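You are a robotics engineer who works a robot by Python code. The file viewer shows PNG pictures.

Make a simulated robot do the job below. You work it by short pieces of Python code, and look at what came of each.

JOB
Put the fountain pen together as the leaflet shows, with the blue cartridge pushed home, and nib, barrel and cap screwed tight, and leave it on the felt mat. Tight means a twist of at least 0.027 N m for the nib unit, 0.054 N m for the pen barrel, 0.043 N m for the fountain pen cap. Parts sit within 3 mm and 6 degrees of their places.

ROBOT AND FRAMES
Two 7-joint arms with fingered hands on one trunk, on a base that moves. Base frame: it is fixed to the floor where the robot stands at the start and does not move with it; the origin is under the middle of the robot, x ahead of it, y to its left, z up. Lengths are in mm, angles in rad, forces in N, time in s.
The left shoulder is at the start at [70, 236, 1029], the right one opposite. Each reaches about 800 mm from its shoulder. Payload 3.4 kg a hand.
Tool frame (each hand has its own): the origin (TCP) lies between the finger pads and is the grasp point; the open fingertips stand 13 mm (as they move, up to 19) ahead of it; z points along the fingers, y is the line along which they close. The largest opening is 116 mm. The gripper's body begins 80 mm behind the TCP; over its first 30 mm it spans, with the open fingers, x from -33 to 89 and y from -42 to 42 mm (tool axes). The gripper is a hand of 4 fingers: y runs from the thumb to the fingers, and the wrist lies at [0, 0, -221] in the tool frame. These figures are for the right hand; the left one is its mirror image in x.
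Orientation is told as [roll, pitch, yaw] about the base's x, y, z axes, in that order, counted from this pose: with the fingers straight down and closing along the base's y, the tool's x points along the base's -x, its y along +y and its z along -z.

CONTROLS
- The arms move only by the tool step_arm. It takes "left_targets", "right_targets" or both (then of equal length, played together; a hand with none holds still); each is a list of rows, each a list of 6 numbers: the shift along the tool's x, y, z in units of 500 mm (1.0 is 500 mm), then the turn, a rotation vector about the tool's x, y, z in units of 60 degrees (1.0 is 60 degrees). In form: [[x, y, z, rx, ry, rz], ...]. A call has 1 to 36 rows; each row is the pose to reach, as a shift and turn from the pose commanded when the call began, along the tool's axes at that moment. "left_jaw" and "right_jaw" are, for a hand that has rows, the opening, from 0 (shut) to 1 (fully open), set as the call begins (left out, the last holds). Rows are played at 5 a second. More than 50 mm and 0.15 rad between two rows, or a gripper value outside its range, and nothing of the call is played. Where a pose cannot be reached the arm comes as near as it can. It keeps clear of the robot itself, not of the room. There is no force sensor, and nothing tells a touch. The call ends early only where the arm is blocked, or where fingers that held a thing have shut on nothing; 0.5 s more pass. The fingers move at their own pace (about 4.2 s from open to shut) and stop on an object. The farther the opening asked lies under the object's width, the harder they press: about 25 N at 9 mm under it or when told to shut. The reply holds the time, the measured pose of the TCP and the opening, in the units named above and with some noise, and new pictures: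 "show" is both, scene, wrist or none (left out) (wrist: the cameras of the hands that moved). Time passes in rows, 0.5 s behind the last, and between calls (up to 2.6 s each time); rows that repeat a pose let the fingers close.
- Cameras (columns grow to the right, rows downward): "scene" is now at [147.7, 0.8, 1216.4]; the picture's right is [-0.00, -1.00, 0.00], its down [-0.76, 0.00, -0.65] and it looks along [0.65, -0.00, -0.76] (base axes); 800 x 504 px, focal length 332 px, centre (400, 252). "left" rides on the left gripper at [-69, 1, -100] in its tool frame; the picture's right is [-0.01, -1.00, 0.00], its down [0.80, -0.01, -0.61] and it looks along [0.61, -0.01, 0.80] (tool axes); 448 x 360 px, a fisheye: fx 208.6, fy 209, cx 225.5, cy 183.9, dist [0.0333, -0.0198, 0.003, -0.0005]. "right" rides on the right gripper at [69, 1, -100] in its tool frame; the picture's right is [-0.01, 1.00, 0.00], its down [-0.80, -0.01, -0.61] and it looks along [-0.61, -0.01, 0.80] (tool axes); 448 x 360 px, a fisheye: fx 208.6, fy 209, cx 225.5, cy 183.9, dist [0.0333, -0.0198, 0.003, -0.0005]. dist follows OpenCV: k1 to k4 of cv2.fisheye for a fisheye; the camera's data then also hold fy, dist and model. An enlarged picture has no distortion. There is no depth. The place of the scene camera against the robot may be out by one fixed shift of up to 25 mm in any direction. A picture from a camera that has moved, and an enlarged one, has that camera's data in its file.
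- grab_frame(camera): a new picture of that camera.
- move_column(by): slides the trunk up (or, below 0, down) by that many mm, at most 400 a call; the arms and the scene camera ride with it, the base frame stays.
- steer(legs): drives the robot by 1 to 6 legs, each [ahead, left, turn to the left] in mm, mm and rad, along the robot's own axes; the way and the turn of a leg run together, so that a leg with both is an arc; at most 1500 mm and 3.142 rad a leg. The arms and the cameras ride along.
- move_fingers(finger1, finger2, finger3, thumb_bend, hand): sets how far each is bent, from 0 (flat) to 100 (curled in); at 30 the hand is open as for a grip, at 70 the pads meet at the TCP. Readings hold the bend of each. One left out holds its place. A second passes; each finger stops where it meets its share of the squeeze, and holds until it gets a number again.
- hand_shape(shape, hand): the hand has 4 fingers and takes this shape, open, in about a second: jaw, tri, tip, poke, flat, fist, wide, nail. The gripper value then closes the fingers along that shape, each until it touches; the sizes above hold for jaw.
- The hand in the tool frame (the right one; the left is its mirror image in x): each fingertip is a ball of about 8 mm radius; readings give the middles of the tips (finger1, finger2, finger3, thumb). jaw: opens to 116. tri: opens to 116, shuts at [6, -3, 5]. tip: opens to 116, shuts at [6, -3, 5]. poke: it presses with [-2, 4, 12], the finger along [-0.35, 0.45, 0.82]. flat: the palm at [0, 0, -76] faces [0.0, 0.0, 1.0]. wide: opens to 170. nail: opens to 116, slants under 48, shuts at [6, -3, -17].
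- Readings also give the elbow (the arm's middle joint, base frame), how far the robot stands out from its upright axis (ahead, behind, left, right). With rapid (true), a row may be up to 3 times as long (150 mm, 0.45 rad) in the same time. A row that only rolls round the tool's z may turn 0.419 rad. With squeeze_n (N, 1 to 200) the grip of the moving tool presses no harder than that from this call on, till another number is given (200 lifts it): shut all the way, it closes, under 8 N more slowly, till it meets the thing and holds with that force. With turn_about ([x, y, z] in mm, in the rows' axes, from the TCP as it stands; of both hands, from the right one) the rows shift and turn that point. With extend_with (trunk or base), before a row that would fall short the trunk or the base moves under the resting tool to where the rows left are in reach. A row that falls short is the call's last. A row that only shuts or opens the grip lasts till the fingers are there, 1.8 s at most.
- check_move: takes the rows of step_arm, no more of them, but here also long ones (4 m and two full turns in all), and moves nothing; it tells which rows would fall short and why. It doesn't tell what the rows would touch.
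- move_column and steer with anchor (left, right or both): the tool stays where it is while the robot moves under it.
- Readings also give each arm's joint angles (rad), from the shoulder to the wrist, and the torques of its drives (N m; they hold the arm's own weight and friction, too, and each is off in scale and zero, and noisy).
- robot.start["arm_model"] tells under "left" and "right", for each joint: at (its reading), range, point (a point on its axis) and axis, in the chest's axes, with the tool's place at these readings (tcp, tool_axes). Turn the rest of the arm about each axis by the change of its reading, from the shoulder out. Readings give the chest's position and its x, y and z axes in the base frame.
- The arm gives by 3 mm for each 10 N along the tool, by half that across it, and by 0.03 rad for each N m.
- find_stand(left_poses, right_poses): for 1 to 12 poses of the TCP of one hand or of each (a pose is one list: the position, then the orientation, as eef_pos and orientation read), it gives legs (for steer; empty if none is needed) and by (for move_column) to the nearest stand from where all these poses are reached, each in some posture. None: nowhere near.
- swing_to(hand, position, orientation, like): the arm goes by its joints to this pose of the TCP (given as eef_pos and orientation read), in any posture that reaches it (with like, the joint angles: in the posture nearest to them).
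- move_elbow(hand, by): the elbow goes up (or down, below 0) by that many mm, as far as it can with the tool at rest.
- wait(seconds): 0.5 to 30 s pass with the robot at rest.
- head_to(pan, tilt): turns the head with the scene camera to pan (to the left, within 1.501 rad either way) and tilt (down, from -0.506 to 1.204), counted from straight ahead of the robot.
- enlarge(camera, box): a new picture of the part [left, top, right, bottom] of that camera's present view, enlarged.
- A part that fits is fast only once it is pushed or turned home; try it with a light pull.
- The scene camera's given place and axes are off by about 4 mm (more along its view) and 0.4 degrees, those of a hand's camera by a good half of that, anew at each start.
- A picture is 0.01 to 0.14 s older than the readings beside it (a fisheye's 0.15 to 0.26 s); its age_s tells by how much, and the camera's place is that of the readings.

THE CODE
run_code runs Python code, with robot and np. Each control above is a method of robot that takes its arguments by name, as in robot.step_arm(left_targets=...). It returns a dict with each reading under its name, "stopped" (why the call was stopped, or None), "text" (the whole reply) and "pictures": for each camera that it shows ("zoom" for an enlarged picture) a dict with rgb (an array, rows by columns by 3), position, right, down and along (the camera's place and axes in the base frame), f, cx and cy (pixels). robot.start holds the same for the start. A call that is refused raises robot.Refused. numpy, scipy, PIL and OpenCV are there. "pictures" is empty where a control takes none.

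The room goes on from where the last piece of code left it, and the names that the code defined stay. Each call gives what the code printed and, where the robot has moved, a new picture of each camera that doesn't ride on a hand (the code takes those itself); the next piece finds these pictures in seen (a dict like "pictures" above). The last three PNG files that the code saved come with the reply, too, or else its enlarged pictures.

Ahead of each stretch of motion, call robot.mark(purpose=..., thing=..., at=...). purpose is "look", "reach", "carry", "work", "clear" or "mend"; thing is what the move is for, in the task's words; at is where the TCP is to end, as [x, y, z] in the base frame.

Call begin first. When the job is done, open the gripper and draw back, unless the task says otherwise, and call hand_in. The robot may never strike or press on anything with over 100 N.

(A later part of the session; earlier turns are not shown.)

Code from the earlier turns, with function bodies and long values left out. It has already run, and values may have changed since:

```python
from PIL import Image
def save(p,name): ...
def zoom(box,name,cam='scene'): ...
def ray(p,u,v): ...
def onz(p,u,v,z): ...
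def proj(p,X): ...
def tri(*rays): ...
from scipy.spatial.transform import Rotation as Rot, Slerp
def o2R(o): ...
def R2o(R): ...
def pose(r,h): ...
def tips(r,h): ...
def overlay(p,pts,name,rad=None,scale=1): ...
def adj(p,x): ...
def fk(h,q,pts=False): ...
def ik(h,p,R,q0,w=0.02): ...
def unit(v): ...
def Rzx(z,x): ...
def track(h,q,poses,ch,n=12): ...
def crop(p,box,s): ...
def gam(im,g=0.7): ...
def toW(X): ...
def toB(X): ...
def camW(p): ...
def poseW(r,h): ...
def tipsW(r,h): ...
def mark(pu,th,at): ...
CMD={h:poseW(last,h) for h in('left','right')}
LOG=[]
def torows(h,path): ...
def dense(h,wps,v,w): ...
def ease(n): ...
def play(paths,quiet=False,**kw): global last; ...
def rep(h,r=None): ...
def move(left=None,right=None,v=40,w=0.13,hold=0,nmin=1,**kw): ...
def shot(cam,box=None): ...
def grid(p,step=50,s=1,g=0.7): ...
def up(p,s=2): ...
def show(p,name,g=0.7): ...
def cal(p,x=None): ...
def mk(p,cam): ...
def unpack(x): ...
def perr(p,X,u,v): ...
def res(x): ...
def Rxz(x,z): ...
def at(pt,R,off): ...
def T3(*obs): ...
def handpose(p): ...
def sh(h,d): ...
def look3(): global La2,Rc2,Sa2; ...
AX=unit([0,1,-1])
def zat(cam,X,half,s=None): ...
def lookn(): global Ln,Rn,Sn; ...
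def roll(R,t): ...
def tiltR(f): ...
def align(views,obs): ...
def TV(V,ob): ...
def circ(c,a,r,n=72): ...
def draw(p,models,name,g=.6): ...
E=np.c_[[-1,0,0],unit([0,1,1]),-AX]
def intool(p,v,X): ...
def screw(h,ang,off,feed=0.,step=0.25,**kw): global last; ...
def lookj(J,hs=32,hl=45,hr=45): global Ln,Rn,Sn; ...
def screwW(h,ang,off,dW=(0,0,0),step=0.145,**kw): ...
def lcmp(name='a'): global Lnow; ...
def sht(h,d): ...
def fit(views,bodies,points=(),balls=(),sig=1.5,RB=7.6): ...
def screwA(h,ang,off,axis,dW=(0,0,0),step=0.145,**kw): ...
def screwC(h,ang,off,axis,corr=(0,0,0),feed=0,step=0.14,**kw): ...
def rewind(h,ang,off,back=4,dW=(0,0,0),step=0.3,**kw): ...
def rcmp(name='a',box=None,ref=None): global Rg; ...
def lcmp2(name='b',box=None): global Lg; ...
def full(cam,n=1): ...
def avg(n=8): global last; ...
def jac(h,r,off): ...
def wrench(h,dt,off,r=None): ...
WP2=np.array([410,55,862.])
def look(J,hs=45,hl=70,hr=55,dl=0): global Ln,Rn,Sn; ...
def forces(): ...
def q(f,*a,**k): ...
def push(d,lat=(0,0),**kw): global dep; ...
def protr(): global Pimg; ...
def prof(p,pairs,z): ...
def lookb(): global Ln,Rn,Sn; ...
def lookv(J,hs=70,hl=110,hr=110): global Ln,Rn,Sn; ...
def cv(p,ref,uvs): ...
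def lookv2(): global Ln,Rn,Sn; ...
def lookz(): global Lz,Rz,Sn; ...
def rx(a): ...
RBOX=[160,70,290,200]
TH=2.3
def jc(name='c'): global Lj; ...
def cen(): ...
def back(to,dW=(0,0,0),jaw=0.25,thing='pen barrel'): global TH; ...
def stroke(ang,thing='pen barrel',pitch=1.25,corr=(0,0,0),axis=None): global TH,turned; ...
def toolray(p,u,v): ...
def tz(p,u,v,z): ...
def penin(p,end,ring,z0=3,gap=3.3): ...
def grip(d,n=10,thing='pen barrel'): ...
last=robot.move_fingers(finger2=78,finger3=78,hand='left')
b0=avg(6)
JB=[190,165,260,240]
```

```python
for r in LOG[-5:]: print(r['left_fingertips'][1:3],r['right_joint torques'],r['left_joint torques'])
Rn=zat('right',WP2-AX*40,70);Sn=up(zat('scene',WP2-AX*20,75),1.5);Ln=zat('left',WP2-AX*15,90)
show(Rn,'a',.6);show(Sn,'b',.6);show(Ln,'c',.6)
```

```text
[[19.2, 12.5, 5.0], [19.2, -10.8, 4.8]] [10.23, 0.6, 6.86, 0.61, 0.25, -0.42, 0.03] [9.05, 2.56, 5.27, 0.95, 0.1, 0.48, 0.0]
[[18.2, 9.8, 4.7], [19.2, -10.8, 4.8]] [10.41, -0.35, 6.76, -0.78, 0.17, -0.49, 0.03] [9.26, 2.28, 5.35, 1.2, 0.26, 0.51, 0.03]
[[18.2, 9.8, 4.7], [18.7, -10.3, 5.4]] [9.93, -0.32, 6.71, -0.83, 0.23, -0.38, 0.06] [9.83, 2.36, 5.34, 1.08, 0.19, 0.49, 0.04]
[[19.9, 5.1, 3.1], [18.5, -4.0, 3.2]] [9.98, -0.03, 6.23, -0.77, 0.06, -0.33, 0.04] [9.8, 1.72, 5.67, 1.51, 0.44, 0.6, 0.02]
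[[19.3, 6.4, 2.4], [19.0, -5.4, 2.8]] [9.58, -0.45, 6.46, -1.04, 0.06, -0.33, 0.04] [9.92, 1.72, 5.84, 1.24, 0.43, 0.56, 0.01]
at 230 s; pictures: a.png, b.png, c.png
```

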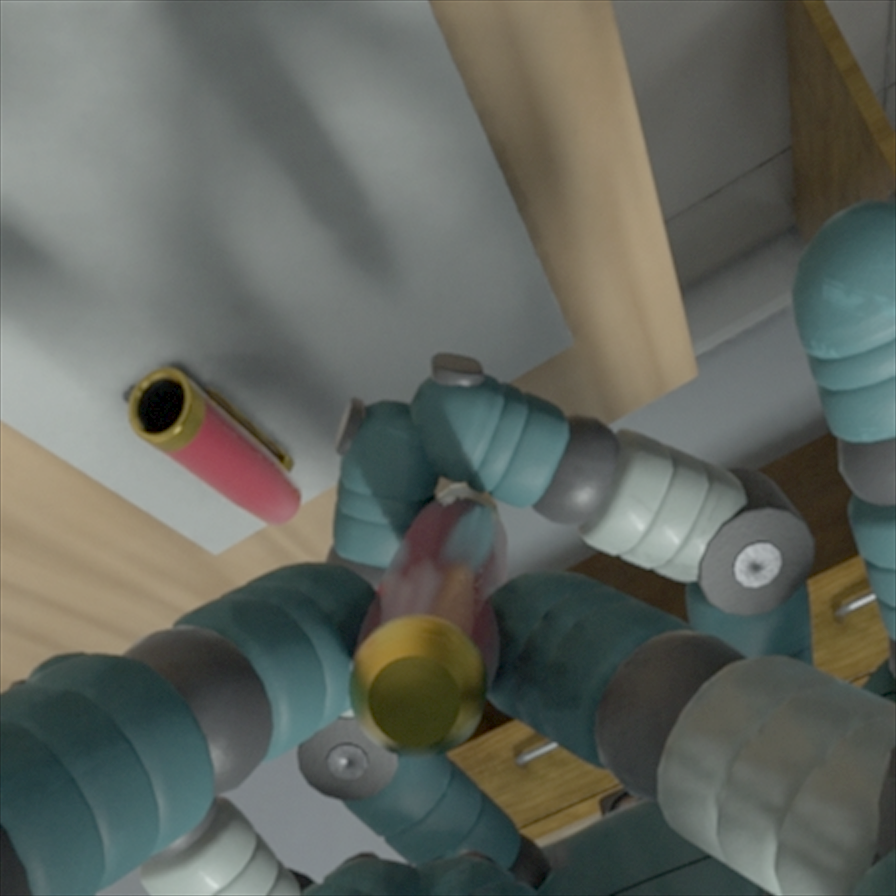

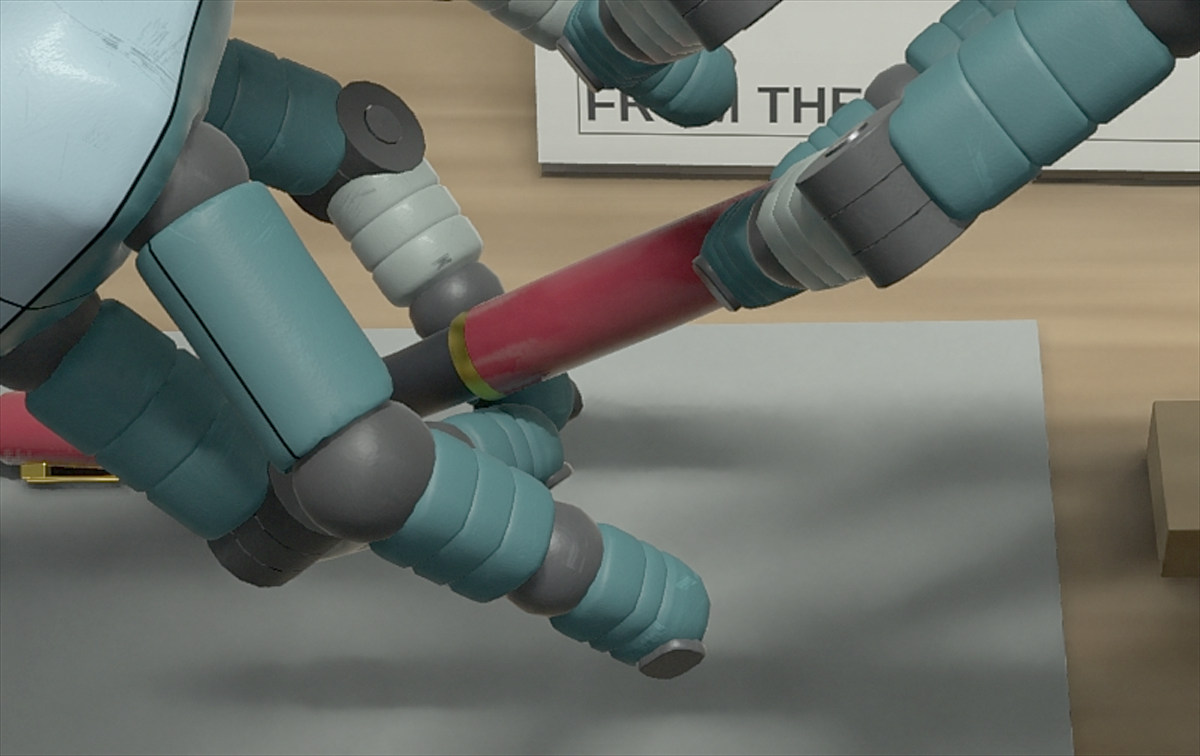

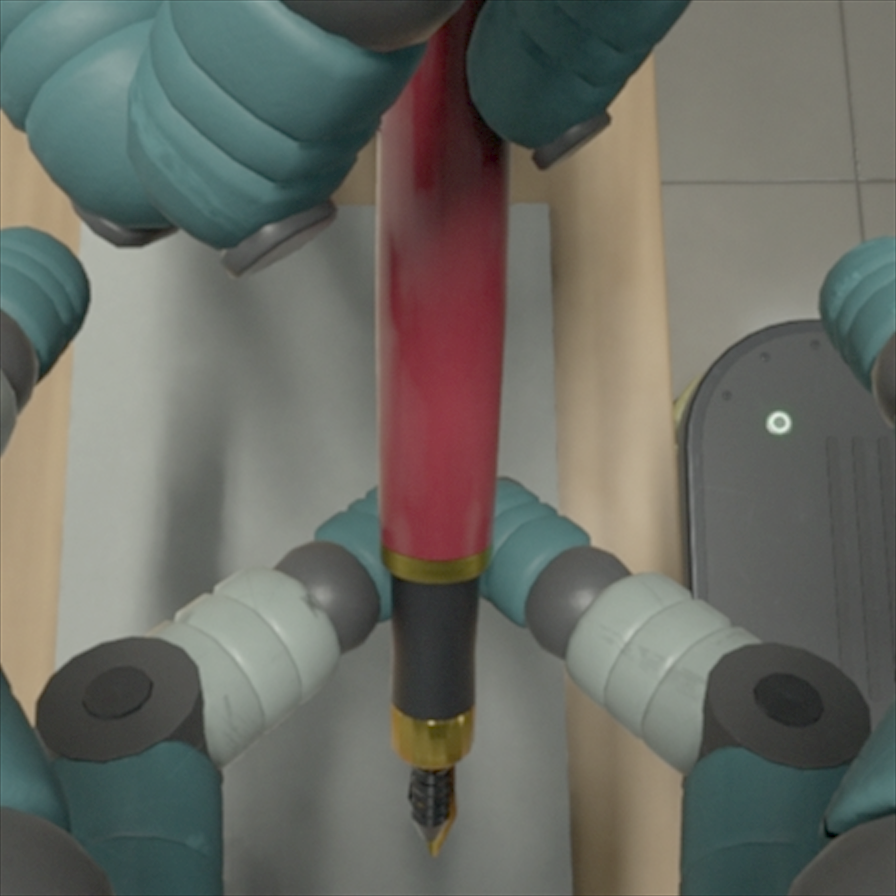

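```python
print(last['text'])
for i,r in enumerate(LOG):
    L=np.array(r['left_fingertips']);R_=np.array(r['right_fingertips'])
    print(i,r.get('clock'),'L',r['left_bend'],'%.1f %.1f'%(L[0,1]-L[3,1],L[1,1]-L[2,1]),'R',r['right_bend'],'%.1f %.1f'%(R_[0,1]-R_[3,1],R_[1,1]-R_[2,1]),r['right_joint angles'][6],r['right_joint torques'][6])
```

```text
.4 40.8 2.986 0.04
18 50.7 L [71.0, 68.0, 68.0, 71.0] 13.2 22.6 R [61.0, 61.0, 61.0, 61.0] 41.8 40.8 -2.815 0.03
19 51.6 L [71.0, 68.0, 68.0, 71.0] 13.2 22.6 R [61.0, 61.0, 61.0, 61.0] 41.8 40.8 -2.805 0.06
20 53.6 L [71.0, 68.0, 68.0, 71.0] 13.2 22.6 R [67.0, 71.0, 71.0, 67.0] 23.1 12.3 -2.805 0.06
21 54.6 L [63.0, 63.0, 63.0, 63.0] 36.0 38.5 R [67.0, 71.0, 71.0, 67.0] 23.1 12.3 -2.805 0.05
22 55.6 L [63.0, 63.0, 63.0, 63.0] 36.0 38.5 R [67.0, 71.0, 71.0, 67.0] 23.1 12.3 -2.805 0.0
23 56.8 L [71.0, 67.0, 68.0, 71.0] 11.0 22.9 R [67.0, 71.0, 71.0, 67.0] 23.1 12.3 -2.805 0.07
24 61.8 L [71.0, 67.0, 67.0, 71.0] 12.8 23.7 R [67.0, 71.0, 71.0, 68.0] 23.2 12.3 0.304 0.06
25 67.2 L [71.0, 67.0, 67.0, 71.0] 12.8 23.7 R [67.0, 71.0, 71.0, 68.0] 22.2 12.3 3.019 0.08
26 68.4 L [71.0, 67.0, 67.0, 71.0] 12.8 23.7 R [62.0, 62.0, 62.0, 62.0] 40.0 38.0 3.019 0.05
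27 73.4 L [71.0, 67.0, 67.0, 71.0] 12.8 23.7 R [62.0, 62.0, 62.0, 62.0] 39.3 39.1 -2.808 0.03
28 74.0 L [71.0, 67.0, 67.0, 71.0] 12.8 23.7 R [62.0, 62.0, 62.0, 62.0] 39.3 39.1 -2.805 0.05
29 75.7 L [71.0, 67.0, 67.0, 71.0] 12.8 23.7 R [68.0, 71.0, 71.0, 66.0] 22.3 9.7 -2.803 0.05
30 80.5 L [71.0, 67.0, 67.0, 71.0] 12.8 23.7 R [68.0, 71.0, 71.0, 67.0] 22.3 9.7 -0.119 0.0
31 82.8 L [71.0, 68.0, 67.0, 71.0] 12.8 23.7 R [68.0, 71.0, 71.0, 67.0] 21.5 9.7 1.025 0.02
32 85.1 L [71.0, 68.0, 67.0, 71.0] 12.8 24.6 R [68.0, 71.0, 71.0, 67.0] 21.5 9.7 1.901 0.03
33 87.7 L [71.0, 68.0, 67.0, 71.0] 12.8 24.1 R [68.0, 71.0, 71.0, 67.0] 21.5 9.7 3.009 0.05
34 88.8 L [71.0, 68.0, 67.0, 71.0] 12.8 24.1 R [62.0, 63.0, 63.0, 62.0] 38.6 37.6 3.009 0.03
35 91.6 L [71.0, 68.0, 67.0, 71.0] 12.8 24.1 R [62.0, 62.0, 62.0, 62.0] 38.6 38.6 0.543 0.04
36 92.0 L [71.0, 68.0, 67.0, 71.0] 12.8 24.1 R [62.0, 62.0, 62.0, 62.0] 38.6 38.6 0.545 0.03
37 93.5 L [71.0, 68.0, 67.0, 71.0] 12.8 24.1 R [68.0, 71.0, 71.0, 66.0] 23.6 11.4 0.546 0.02
38 96.1 L [71.0, 68.0, 67.0, 71.0] 12.8 23.3 R [68.0, 71.0, 71.0, 67.0] 22.3 9.2 1.349 0.05
39 97.8 L [71.0, 68.0, 67.0, 71.0] 12.8 23.3 R [68.0, 71.0, 71.0, 67.0] 22.1 9.2 1.775 0.07
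40 98.7 L [63.0, 63.0, 63.0, 62.0] 37.6 37.0 R [68.0, 71.0, 71.0, 67.0] 22.1 9.2 1.777 0.04
41 99.5 L [63.0, 63.0, 63.0, 62.0] 37.6 34.8 R [68.0, 71.0, 71.0, 67.0] 22.1 9.2 1.777 0.03
42 100.7 L [71.0, 66.0, 66.0, 70.0] 13.0 26.4 R [68.0, 71.0, 71.0, 67.0] 22.1 9.2 1.777 0.05
43 101.6 L [71.0, 67.0, 68.0, 70.0] 11.7 23.5 R [68.0, 72.0, 72.0, 67.0] 21.4 9.2 1.777 0.05
44 103.2 L [71.0, 67.0, 67.0, 71.0] 13.9 23.2 R [68.0, 72.0, 72.0, 67.0] 22.6 9.2 1.979 0.08
45 104.5 L [71.0, 67.0, 67.0, 69.0] 12.3 23.5 R [68.0, 72.0, 72.0, 67.0] 22.6 9.2 2.149 0.06
46 109.5 L [62.0, 63.0, 63.0, 63.0] 38.3 38.2 R [68.0, 72.0, 72.0, 67.0] 21.7 9.2 2.149 0.05
47 111.3 L [63.0, 63.0, 63.0, 63.0] 35.7 38.2 R [69.0, 72.0, 72.0, 67.0] 21.7 9.2 2.149 0.05
48 113.0 L [71.0, 68.0, 68.0, 74.0] 11.9 22.7 R [69.0, 72.0, 72.0, 67.0] 21.7 9.2 2.149 0.02
49 114.2 L [56.0, 67.0, 67.0, 48.0] 68.0 24.0 R [69.0, 72.0, 72.0, 67.0] 21.7 9.2 2.149 0.06
50 115.0 L [48.0, 67.0, 67.0, 48.0] 77.8 24.0 R [69.0, 72.0, 72.0, 67.0] 21.7 9.2 2.149 0.04
51 116.1 L [48.0, 67.0, 67.0, 48.0] 79.2 24.0 R [62.0, 63.0, 63.0, 62.0] 39.9 37.3 2.149 0.03
52 122.0 L [48.0, 67.0, 67.0, 48.0] 79.2 24.0 R [62.0, 62.0, 62.0, 62.0] 39.9 38.3 1.108 0.05
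53 123.3 L [48.0, 67.0, 67.0, 48.0] 79.2 24.0 R [67.0, 70.0, 71.0, 69.0] 22.3 13.7 1.11 0.06
54 124.8 L [48.0, 67.0, 67.0, 48.0] 79.2 24.0 R [68.0, 71.0, 72.0, 72.0] 18.5 11.0 1.098 0.03
55 127.3 L [48.0, 67.0, 67.0, 48.0] 79.2 24.0 R [69.0, 71.0, 72.0, 72.0] 16.3 11.0 1.025 0.06
56 129.3 L [48.0, 67.0, 67.0, 48.0] 79.2 24.0 R [69.0, 71.0, 72.0, 72.0] 16.3 11.0 0.984 0.03
57 130.0 L [48.0, 67.0, 67.0, 48.0] 79.2 24.0 R [69.0, 71.0, 72.0, 72.0] 16.3 8.8 0.988 0.07
58 130.6 L [48.0, 67.0, 67.0, 48.0] 79.2 24.0 R [69.0, 71.0, 72.0, 72.0] 16.3 8.8 0.993 0.06
59 131.1 L [48.0, 67.0, 67.0, 48.0] 79.2 24.0 R [69.0, 71.0, 72.0, 72.0] 16.3 8.8 0.991 0.04
60 131.8 L [48.0, 67.0, 67.0, 48.0] 79.2 23.0 R [69.0, 71.0, 72.0, 72.0] 15.1 8.8 0.995 0.04
61 132.6 L [48.0, 67.0, 67.0, 48.0] 79.2 23.0 R [69.0, 71.0, 72.0, 72.0] 15.1 8.8 0.998 0.05
62 134.3 L [48.0, 67.0, 67.0, 48.0] 79.2 22.0 R [69.0, 71.0, 72.0, 72.0] 16.0 8.8 0.993 0.03
63 135.1 L [48.0, 68.0, 67.0, 48.0] 79.2 22.0 R [69.0, 71.0, 72.0, 72.0] 16.0 8.8 0.99 0.01
64 136.2 L [48.0, 68.0, 67.0, 48.0] 79.2 22.0 R [69.0, 71.0, 72.0, 72.0] 16.0 8.8 0.986 0.05
65 137.0 L [48.0, 68.0, 67.0, 48.0] 79.2 22.0 R [69.0, 71.0, 72.0, 72.0] 16.0 8.8 0.991 0.03
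66 138.2 L [48.0, 68.0, 67.0, 48.0] 79.2 22.0 R [59.0, 60.0, 60.0, 59.0] 47.0 46.3 0.991 0.02
67 143.0 L [48.0, 68.0, 67.0, 48.0] 79.2 22.0 R [59.0, 60.0, 60.0, 59.0] 47.0 46.3 1.087 0.03
68 143.9 L [48.0, 68.0, 67.0, 48.0] 79.2 22.0 R [64.0, 64.0, 65.0, 63.0] 34.7 32.7 1.089 0.07
69 145.2 L [48.0, 68.0, 67.0, 48.0] 79.2 22.0 R [66.0, 67.0, 67.0, 67.0] 26.5 24.2 1.089 0.05
70 146.4 L [48.0, 68.0, 67.0, 48.0] 79.2 22.0 R [66.0, 67.0, 67.0, 67.0] 26.5 24.2 1.084 -0.03
71 150.1 L [48.0, 68.0, 67.0, 48.0] 79.2 22.0 R [66.0, 67.0, 67.0, 67.0] 26.5 24.2 0.347 0.02
72 151.0 L [40.0, 68.0, 67.0, 38.0] 106.0 22.0 R [66.0, 67.0, 67.0, 67.0] 26.5 24.2 0.349 0.02
73 153.5 L [39.0, 68.0, 67.0, 38.0] 106.9 22.0 R [66.0, 67.0, 67.0, 67.0] 26.5 24.2 0.098 0.01
74 154.9 L [39.0, 67.0, 67.0, 38.0] 106.9 22.0 R [66.0, 67.0, 67.0, 67.0] 26.5 24.2 0.07 -0.02
75 156.0 L [39.0, 68.0, 68.0, 38.0] 106.9 22.0 R [66.0, 67.0, 67.0, 67.0] 26.5 24.2 0.082 0.05
76 157.0 L [39.0, 68.0, 68.0, 38.0] 106.9 22.0 R [66.0, 67.0, 67.0, 67.0] 26.5 24.2 0.075 0.0
77 157.7 L [39.0, 68.0, 68.0, 38.0] 106.9 22.0 R [66.0, 67.0, 67.0, 67.0] 26.5 24.2 0.072 0.01
78 158.3 L [39.0, 68.0, 68.0, 38.0] 106.9 22.0 R [66.0, 67.0, 67.0, 67.0] 26.5 24.2 0.068 0.0
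79 161.6 L [39.0, 68.0, 68.0, 38.0] 106.9 22.0 R [59.0, 59.0, 59.0, 59.0] 48.1 48.1 1.028 0.04
80 162.4 L [39.0, 68.0, 68.0, 38.0] 106.9 22.0 R [59.0, 59.0, 59.0, 59.0] 48.1 48.1 1.042 0.03
81 164.6 L [39.0, 68.0, 68.0, 38.0] 106.9 22.0 R [66.0, 71.0, 71.0, 67.0] 25.5 10.9 1.042 -0.01
82 168.7 L [39.0, 67.0, 68.0, 38.0] 106.9 22.0 R [66.0, 71.0, 71.0, 67.0] 25.5 10.9 2.955 0.07
83 169.9 L [39.0, 68.0, 68.0, 38.0] 106.9 22.0 R [60.0, 61.0, 61.0, 60.0] 44.9 44.1 2.955 0.05
84 174.9 L [39.0, 68.0, 68.0, 38.0] 106.9 22.0 R [60.0, 61.0, 60.0, 60.0] 44.4 44.1 -2.833 0.02
85 175.8 L [39.0, 68.0, 68.0, 38.0] 106.9 22.0 R [65.0, 67.0, 66.0, 67.0] 28.1 25.0 -2.836 0.04
86 182.5 L [39.0, 67.0, 68.0, 38.0] 106.9 23.0 R [66.0, 72.0, 71.0, 67.0] 26.4 12.3 0.318 0.01
87 187.8 L [39.0, 67.0, 68.0, 38.0] 106.9 23.0 R [66.0, 72.0, 71.0, 67.0] 24.8 12.3 2.951 0.07
88 189.1 L [39.0, 67.0, 68.0, 38.0] 106.9 23.0 R [60.0, 60.0, 60.0, 60.0] 46.3 44.1 2.951 0.04
89 194.1 L [39.0, 67.0, 68.0, 38.0] 106.9 23.0 R [60.0, 60.0, 60.0, 60.0] 46.3 44.1 -2.827 0.02
90 194.8 L [39.0, 67.0, 68.0, 38.0] 106.9 23.0 R [60.0, 60.0, 60.0, 60.0] 46.3 44.1 -2.819 0.04
91 197.1 L [39.0, 67.0, 68.0, 38.0] 106.9 23.0 R [66.0, 72.0, 70.0, 67.0] 25.4 12.8 -2.817 0.02
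92 202.4 L [39.0, 67.0, 68.0, 38.0] 106.9 21.4 R [67.0, 72.0, 71.0, 67.0] 24.3 10.9 0.321 0.07
93 207.6 L [39.0, 67.0, 68.0, 38.0] 106.9 23.3 R [67.0, 72.0, 71.0, 67.0] 24.2 10.9 2.967 0.03
94 208.9 L [39.0, 67.0, 68.0, 38.0] 106.9 23.3 R [60.0, 60.0, 60.0, 60.0] 45.6 44.4 2.967 0.05
95 213.9 L [39.0, 67.0, 68.0, 38.0] 106.9 23.3 R [60.0, 60.0, 60.0, 60.0] 45.6 45.0 -2.848 -0.01
96 214.4 L [39.0, 67.0, 68.0, 38.0] 106.9 23.3 R [60.0, 60.0, 60.0, 60.0] 45.6 45.0 -2.84 0.06
97 216.3 L [39.0, 67.0, 68.0, 38.0] 106.9 23.3 R [66.0, 72.0, 72.0, 67.0] 23.5 9.7 -2.838 0.05
98 217.1 L [38.0, 67.0, 68.0, 38.0] 109.9 23.3 R [66.0, 72.0, 72.0, 67.0] 23.5 9.7 -2.838 0.03
99 224.0 L [38.0, 68.0, 68.0, 38.0] 109.9 20.6 R [66.0, 72.0, 72.0, 67.0] 23.5 9.7 0.784 0.03
100 228.2 L [38.0, 67.0, 68.0, 38.0] 109.9 20.1 R [66.0, 72.0, 72.0, 67.0] 23.5 9.7 1.182 0.06
101 229.3 L [38.0, 72.0, 72.0, 38.0] 109.9 9.1 R [67.0, 72.0, 72.0, 67.0] 24.1 9.7 1.346 0.04
102 230.3 L [38.0, 71.0, 72.0, 38.0] 109.9 11.8 R [67.0, 72.0, 72.0, 67.0] 24.1 9.7 1.485 0.04
at 230 s; pictures: none, as the robot has not moved
```

```python
mark('mend','pen barrel',CMD['left'][0])
last=robot.move_fingers(finger2=60,finger3=60,hand='left');print(last['left_fingertips'],last['right_fingertips'])
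Rn=zat('right',WP2-AX*40,70);Sn=up(zat('scene',WP2-AX*20,75),1.5);Ln=zat('left',WP2-AX*15,90)
show(Rn,'a',.6);show(Sn,'b',.6);show(Ln,'c',.6)
for i,r in enumerate(LOG[:12]):
    L=np.array(r['left_fingertips']);R_=np.array(r['right_fingertips'])
    print(i,r.get('clock'),'L',r['left_bend'],L.tolist())
```

```text
[[-17.9, 55.5, 5.2], [19.0, 23.0, 3.9], [19.0, -22.3, 4.9], [-18.9, -54.4, 5.4]] [[19.1, 13.1, 2.9], [-18.7, 5.6, 4.0], [-20.0, -4.1, 2.8], [18.4, -11.0, 4.1]]
0 8.4 L [59.0, 59.0, 59.0, 59.0] [[-19.2, 24.2, 5.1], [19.8, 25.1, 5.3], [19.0, -25.0, 5.1], [-19.0, -23.7, 5.0]]
1 10.1 L [62.0, 62.0, 62.0, 62.0] [[-19.8, 19.5, 5.0], [19.1, 19.2, 5.1], [19.0, -18.6, 4.8], [-18.3, -20.5, 5.2]]
2 11.7 L [71.0, 67.0, 68.0, 71.0] [[-19.1, 6.4, 3.8], [17.5, 11.7, 4.0], [19.6, -10.9, 5.2], [-19.4, -6.3, 4.1]]
3 13.2 L [71.0, 67.0, 68.0, 71.0] [[-19.3, 6.9, 4.0], [18.7, 12.0, 5.1], [19.6, -10.9, 5.2], [-19.4, -6.3, 4.1]]
4 18.6 L [71.0, 67.0, 68.0, 71.0] [[-19.3, 6.9, 4.0], [18.7, 12.0, 5.1], [19.6, -10.9, 5.2], [-19.4, -6.3, 4.1]]
5 20.2 L [71.0, 67.0, 68.0, 71.0] [[-19.3, 6.9, 4.0], [18.7, 12.0, 5.1], [19.6, -10.9, 5.2], [-19.4, -6.3, 4.1]]
6 21.2 L [71.0, 67.0, 68.0, 71.0] [[-19.3, 6.9, 4.0], [18.7, 12.0, 5.1], [19.6, -10.9, 5.2], [-19.4, -6.3, 4.1]]
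7 21.6 L [71.0, 67.0, 68.0, 71.0] [[-19.3, 6.9, 4.0], [18.7, 12.0, 5.1], [19.6, -10.9, 5.2], [-19.4, -6.3, 4.1]]
8 23.1 L [71.0, 67.0, 68.0, 71.0] [[-19.3, 6.9, 4.0], [18.7, 12.0, 5.1], [19.6, -10.9, 5.2], [-19.4, -6.3, 4.1]]
9 23.9 L [71.0, 67.0, 68.0, 71.0] [[-19.3, 6.9, 4.0], [18.7, 12.0, 5.1], [19.6, -10.9, 5.2], [-19.4, -6.3, 4.1]]
10 30.9 L [71.0, 67.0, 68.0, 71.0] [[-19.3, 6.9, 4.0], [18.7, 12.0, 5.1], [19.6, -10.9, 5.2], [-19.4, -6.3, 4.1]]
11 32.5 L [71.0, 67.0, 68.0, 71.0] [[-19.3, 6.9, 4.0], [18.7, 12.0, 5.1], [19.6, -10.9, 5.2], [-19.4, -6.3, 4.1]]
at 232 s; pictures: scene, a.png, b.png, c.png
```

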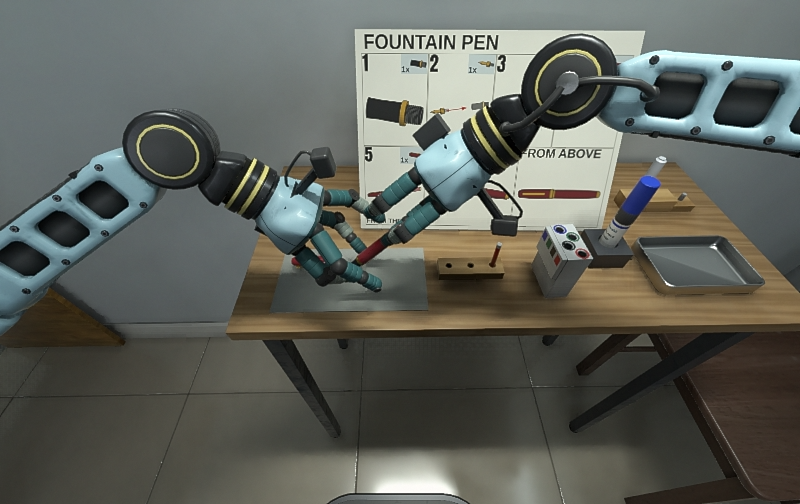

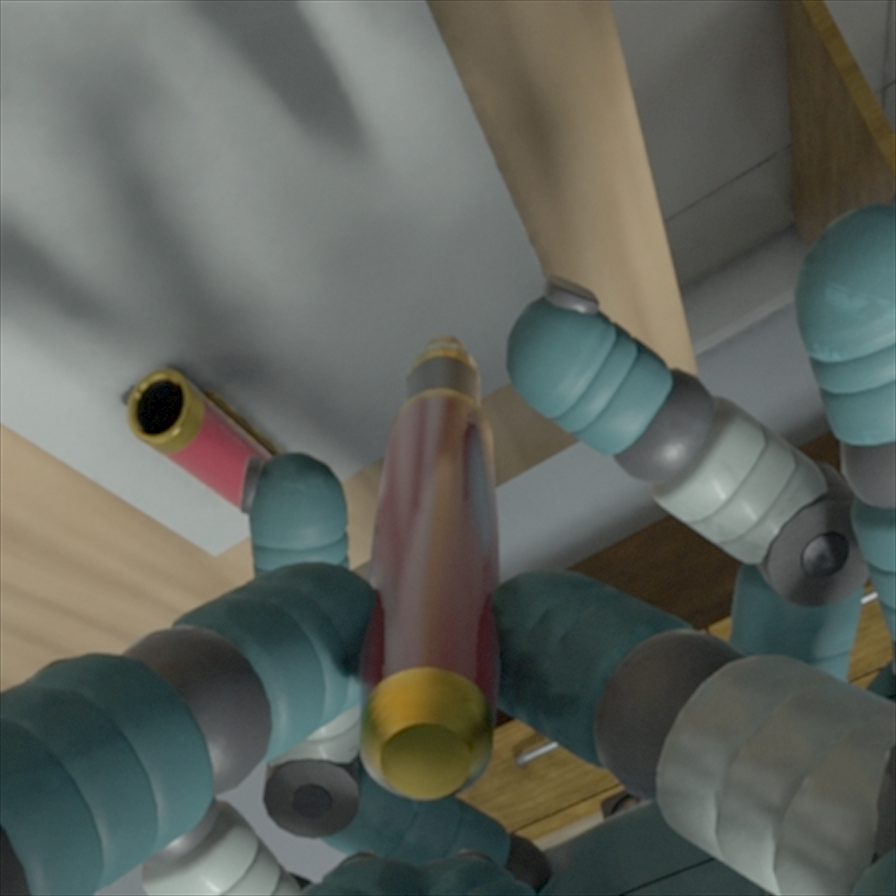

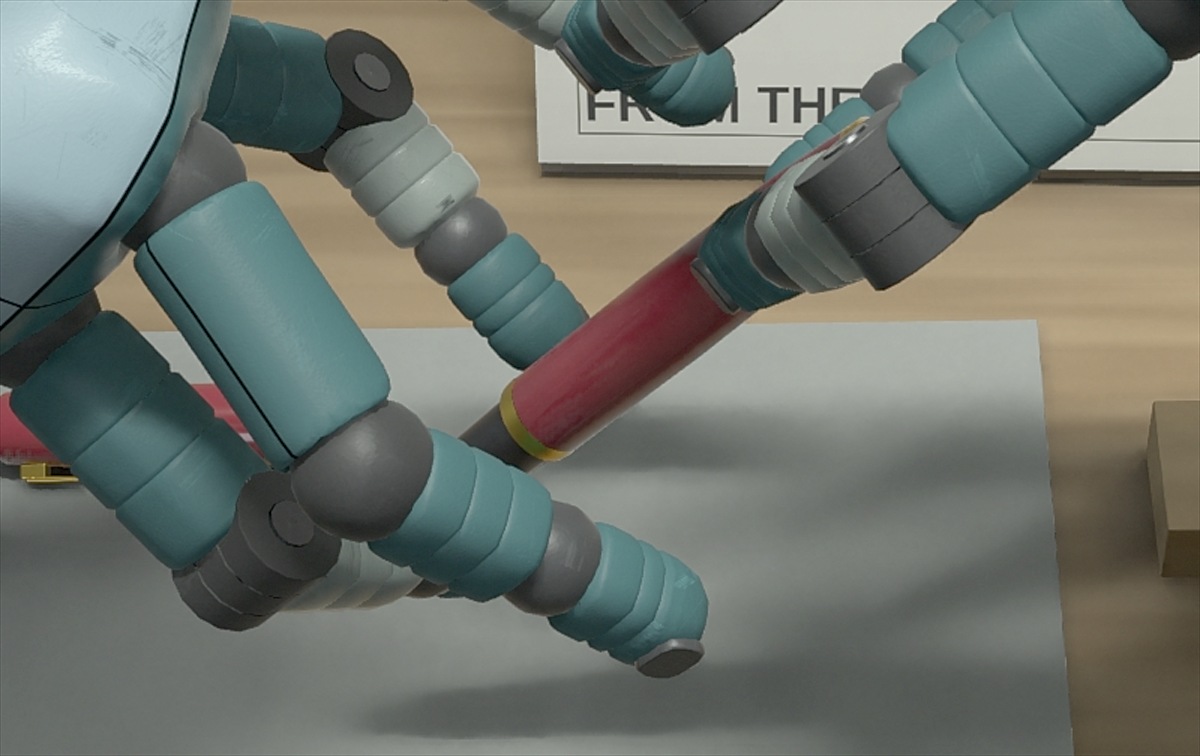

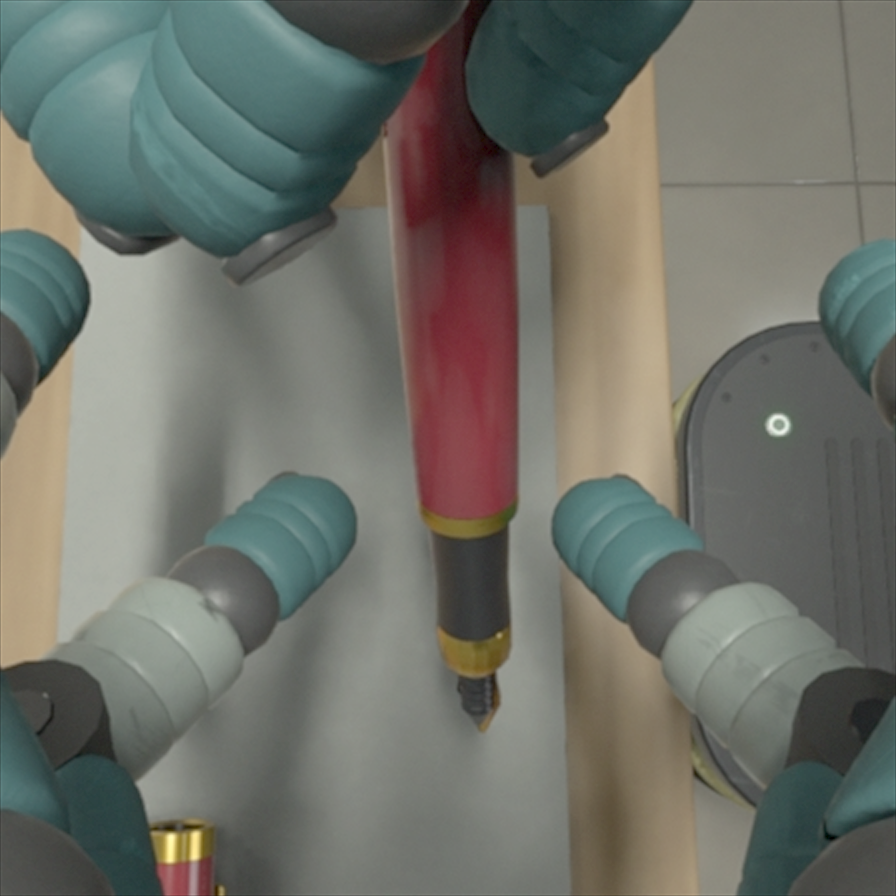

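```python
views=[Rn,Sn,Ln]
pen=(WP2-AX*10,-AX,[(0,80,3.9,[(381,760),(470,760),(425,723),(425,798)]),(0,74.5,6.1,[(364,725),(380,688),(426,668),(472,686),(489,722)]),(0,-3,7.5,[(442,389),(410,400),(474,401)]),(0,-25,6.1,[(412,372),(442,357),(474,372)]),
 (1,'side',7.8,[(570,336),(620,297),(620,410),(670,374)]),(1,0,7.55,[(514,385),(515,412),(540,443),(565,452)]),(1,-3,7.5,[(501,400),(505,428),(530,455)]),
 (2,0,7.55,[(421,505),(440,517),(468,521),(497,515),(516,500)]),(2,'side',7.8,[(404,380),(518,380),(410,440),(518,440)]),(2,-3,7.5,[(435,532),(470,539),(505,529)]),(2,-25,6.1,[(445,635),(474,642),(503,633)])])
balls=[(WP2+[23,0,0],[(0,[(347,520),(340,482),(318,459),(293,453)]),(2,[(357,522),(350,495),(328,478),(350,549)]),(1,[(490,341),(503,360),(522,370),(585,315)])]),
 (WP2+[-23,0,0],[(0,[(507,355),(515,322),(540,298),(515,385)]),(2,[(552,525),(559,498),(582,480),(560,551)])])]
for RB in (7.6,8):
    V,Bd,P,Bl=fit(views,[pen],balls=balls,RB=RB)
    (cb,ab),=Bd;print(cb,ab,ab@E);print(Bl)
    mid=(Bl[0]+Bl[1])/2;b=(mid-cb)@ab;X=cb+ab*b;print('s',b+25,'axis-mid in left tool',(X-mid)@CMD['left'][1])
    print('left tool: mid',intool(Ln,V[2],mid),'axis pt',intool(Ln,V[2],X),'axis',ab@handpose(Ln)[1])
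    print('right tool b=56',intool(Rn,V[0],cb+ab*56),ab@handpose(Rn)[1])
```

```text
rms mm 0.241 max 1.11 at 17 cam shifts [-0.6 -0.4 -0.9 -0.5 -0.6  0.9  1.4  1.1 -0. ]
[408.857  49.211 868.72 ] [ 0.062 -0.692  0.719] [-0.062  0.019  0.998]
[[432.861  53.577 862.426]
 [388.316  53.43  862.171]]
s 17.519186994113138 axis-mid in left tool [-0.158 -2.197 -1.357]
left tool: mid [18.    -0.215  4.77 ] axis pt [17.843 -2.415  3.419] axis [-0.998  0.062  0.015]
right tool b=56 [19.295  1.281  5.071] [-0.043 -0.044 -0.998]
rms mm 0.232 max 1.11 at 17 cam shifts [-0.5 -0.4 -0.9 -0.6 -0.6  0.9  1.4  1.2  0. ]
[408.885  49.242 868.65 ] [ 0.062 -0.692  0.719] [-0.062  0.019  0.998]
[[433.387  53.706 862.415]
 [387.952  53.639 862.359]]
s 17.540802032597057 axis-mid in left tool [-0.158 -2.249 -1.146]
left tool: mid [18.036 -0.175  4.621] axis pt [17.879 -2.427  3.481] axis [-0.998  0.062  0.015]
right tool b=56 [19.254  1.281  5.159] [-0.044 -0.044 -0.998]
at 232 s; pictures: none, as the robot has not moved
```

```python
tg=sht('left',[2.9,-2.3,-1.1]);mark('mend','pen barrel',tg[0])
q(move,left=[tg],v=5)
Rg0=up(shot('right',RBOX));JB=[190,165,262,245];Lj0=up(shot('left',JB))
last=robot.move_fingers(finger2=77,finger3=77,hand='left');print(last['left_fingertips'],last['left_bend'])
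b0=avg(6);base=b0;print(last['left_fingertips'],last['left_bend'])
rcmp('a');jc('b')
```

```text
[[-17.9, 55.5, 5.2], [19.3, 11.7, 1.6], [19.6, -10.7, 1.8], [-18.9, -54.4, 5.4]] [38.0, 68.0, 69.0, 38.0]
right [ 9.953 -0.258  6.653 -0.712  0.175 -0.447  0.027] sd [0.078 0.102 0.102 0.094 0.011 0.014 0.015] [0.01 0.04 0.02 0.01 0.05 0.03]
left [9.547 2.023 5.522 1.305 0.357 0.597 0.025] sd [0.111 0.112 0.104 0.054 0.015 0.009 0.013] [0.03 0.04 0.02 0.03 0.03 0.  ]
[[-17.9, 55.5, 5.2], [19.3, 11.7, 1.6], [19.6, -10.7, 1.8], [-18.9, -54.4, 5.4]] [38.0, 68.0, 69.0, 38.0]
at 237 s; pictures: scene, a.png, b.png
```

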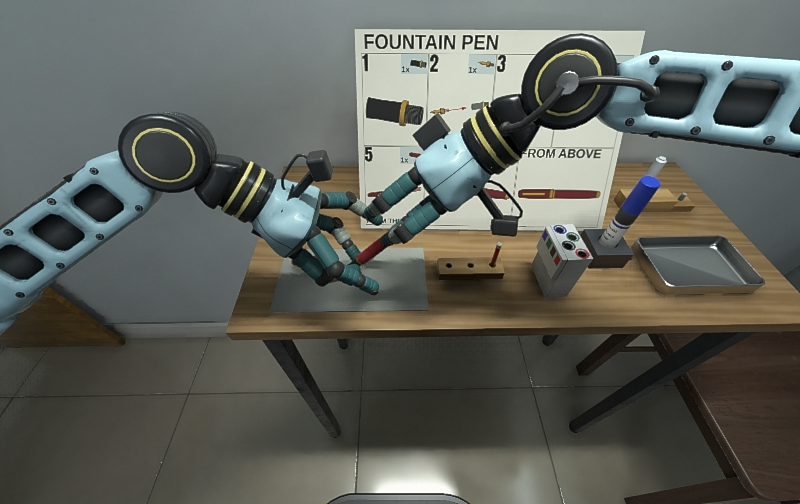

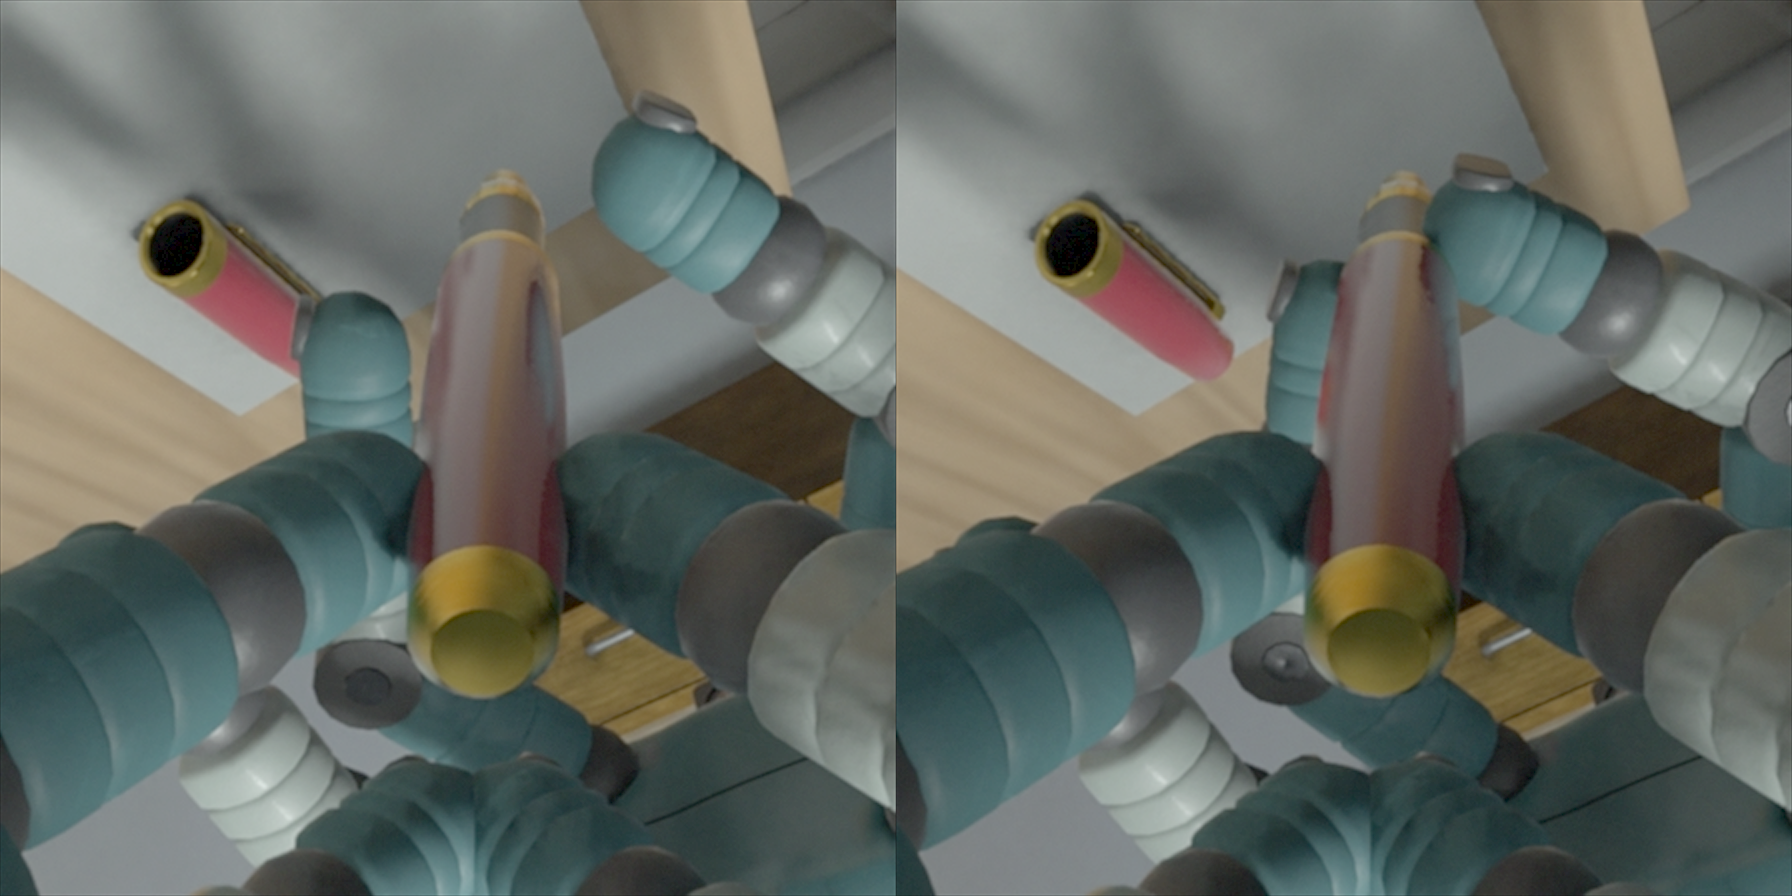

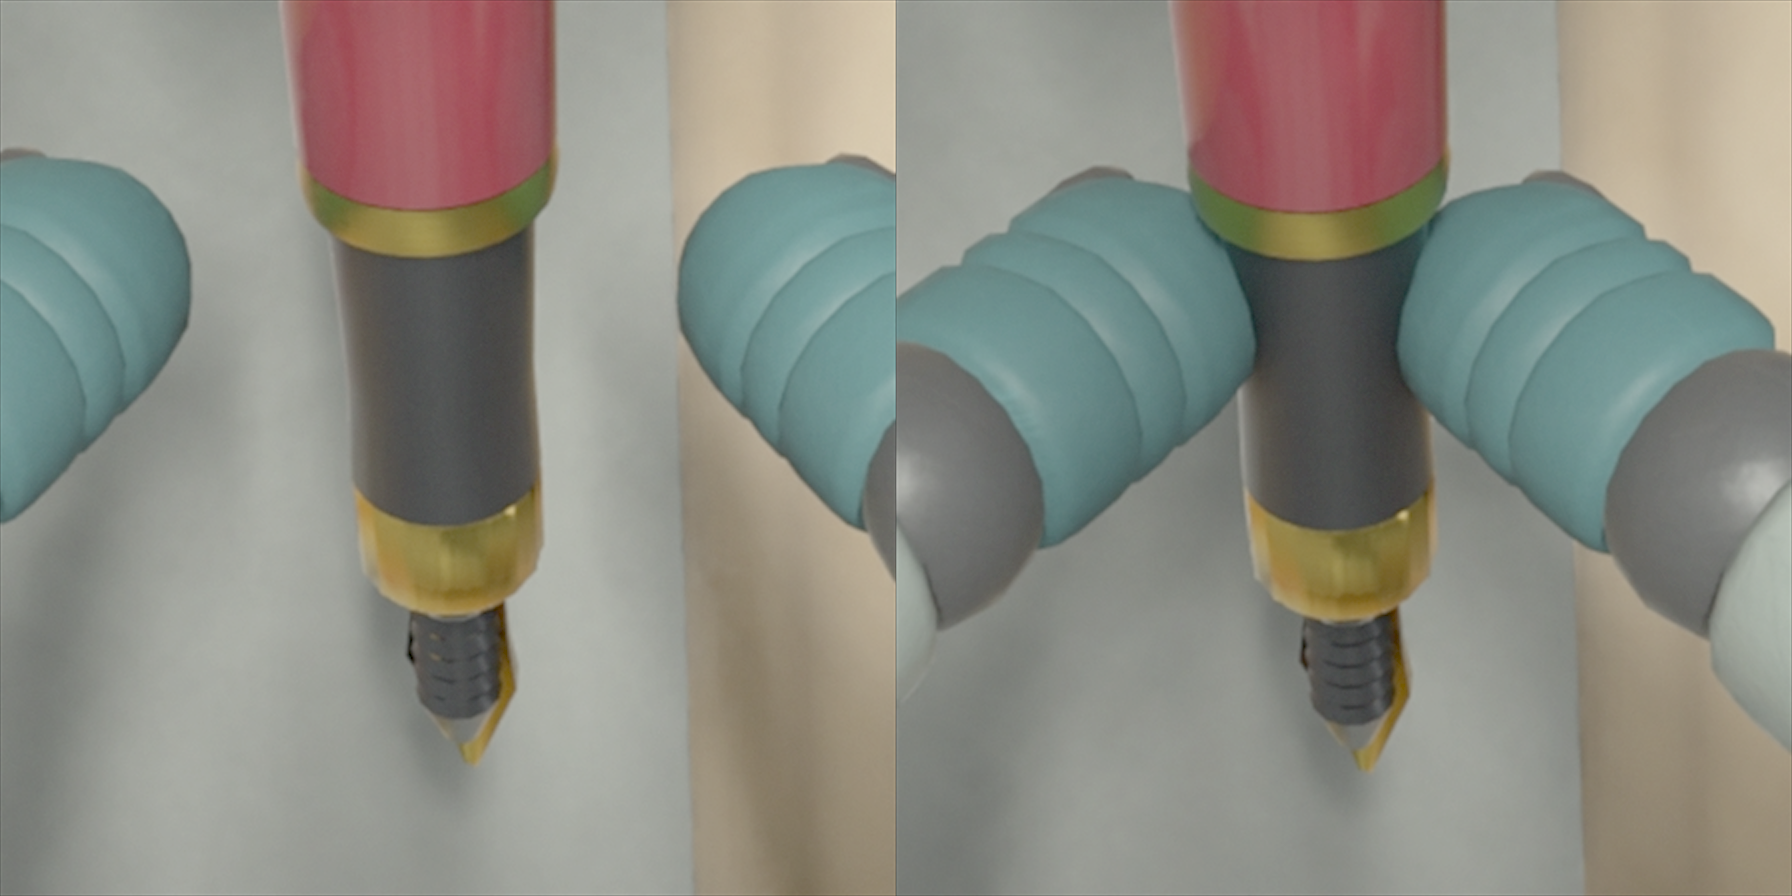

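```python
def twist(h,ang,off,axt,dW=(0,0,0),step=0.1,**kw):
    p0,R0_=CMD[h];off=np.array(off,float);n=max(1,int(np.ceil(abs(ang)/step-1e-6)));c=p0+R0_@off
    return q(play,{h:[at(c+np.array(dW)*t,R0_@Rot.from_rotvec(unit(axt)*ang*t).as_matrix(),off) for t in ease(n)]},**kw)
OFFB=np.array([19.3,1.3,5]);AXT=[.044,.044,1]
mark('work','pen barrel',CMD['right'][0])
ims=[Lg_:=up(shot('left',JB))['rgb']]
for i in range(2):
    twist('right',.1,OFFB,AXT);TH+=.1
    print(TH,last['right_joint torques'][6],forces(),last['left_fingertips'][1:3],last['right_fingertips'][::3])
    ims.append(up(shot('left',JB))['rgb'])
Image.fromarray(gam(np.hstack([x[:,150:750] for x in ims]),.5)).save('b.png');rcmp('a')
```

```text
0.6000000000000002 0.08 (array([ 0.414,  0.185,  0.233,  0.019, -0.   ,  0.02 ]), array([-0.121, -0.254, -0.476,  0.006, -0.002,  0.057])) [[19.3, 11.7, 1.6], [19.6, -10.7, 1.8]] [[18.9, 13.2, 5.0], [18.4, -11.0, 4.1]]
0.7000000000000002 0.04 (array([ 0.449,  0.082, -0.026, -0.015, -0.002,  0.003]), array([ 0.036,  0.134, -1.253, -0.002, -0.002,  0.011])) [[19.2, 11.7, 2.7], [19.6, -10.7, 1.8]] [[18.6, 14.1, 4.3], [18.4, -11.0, 4.1]]
at 238 s; pictures: scene, b.png, a.png
```

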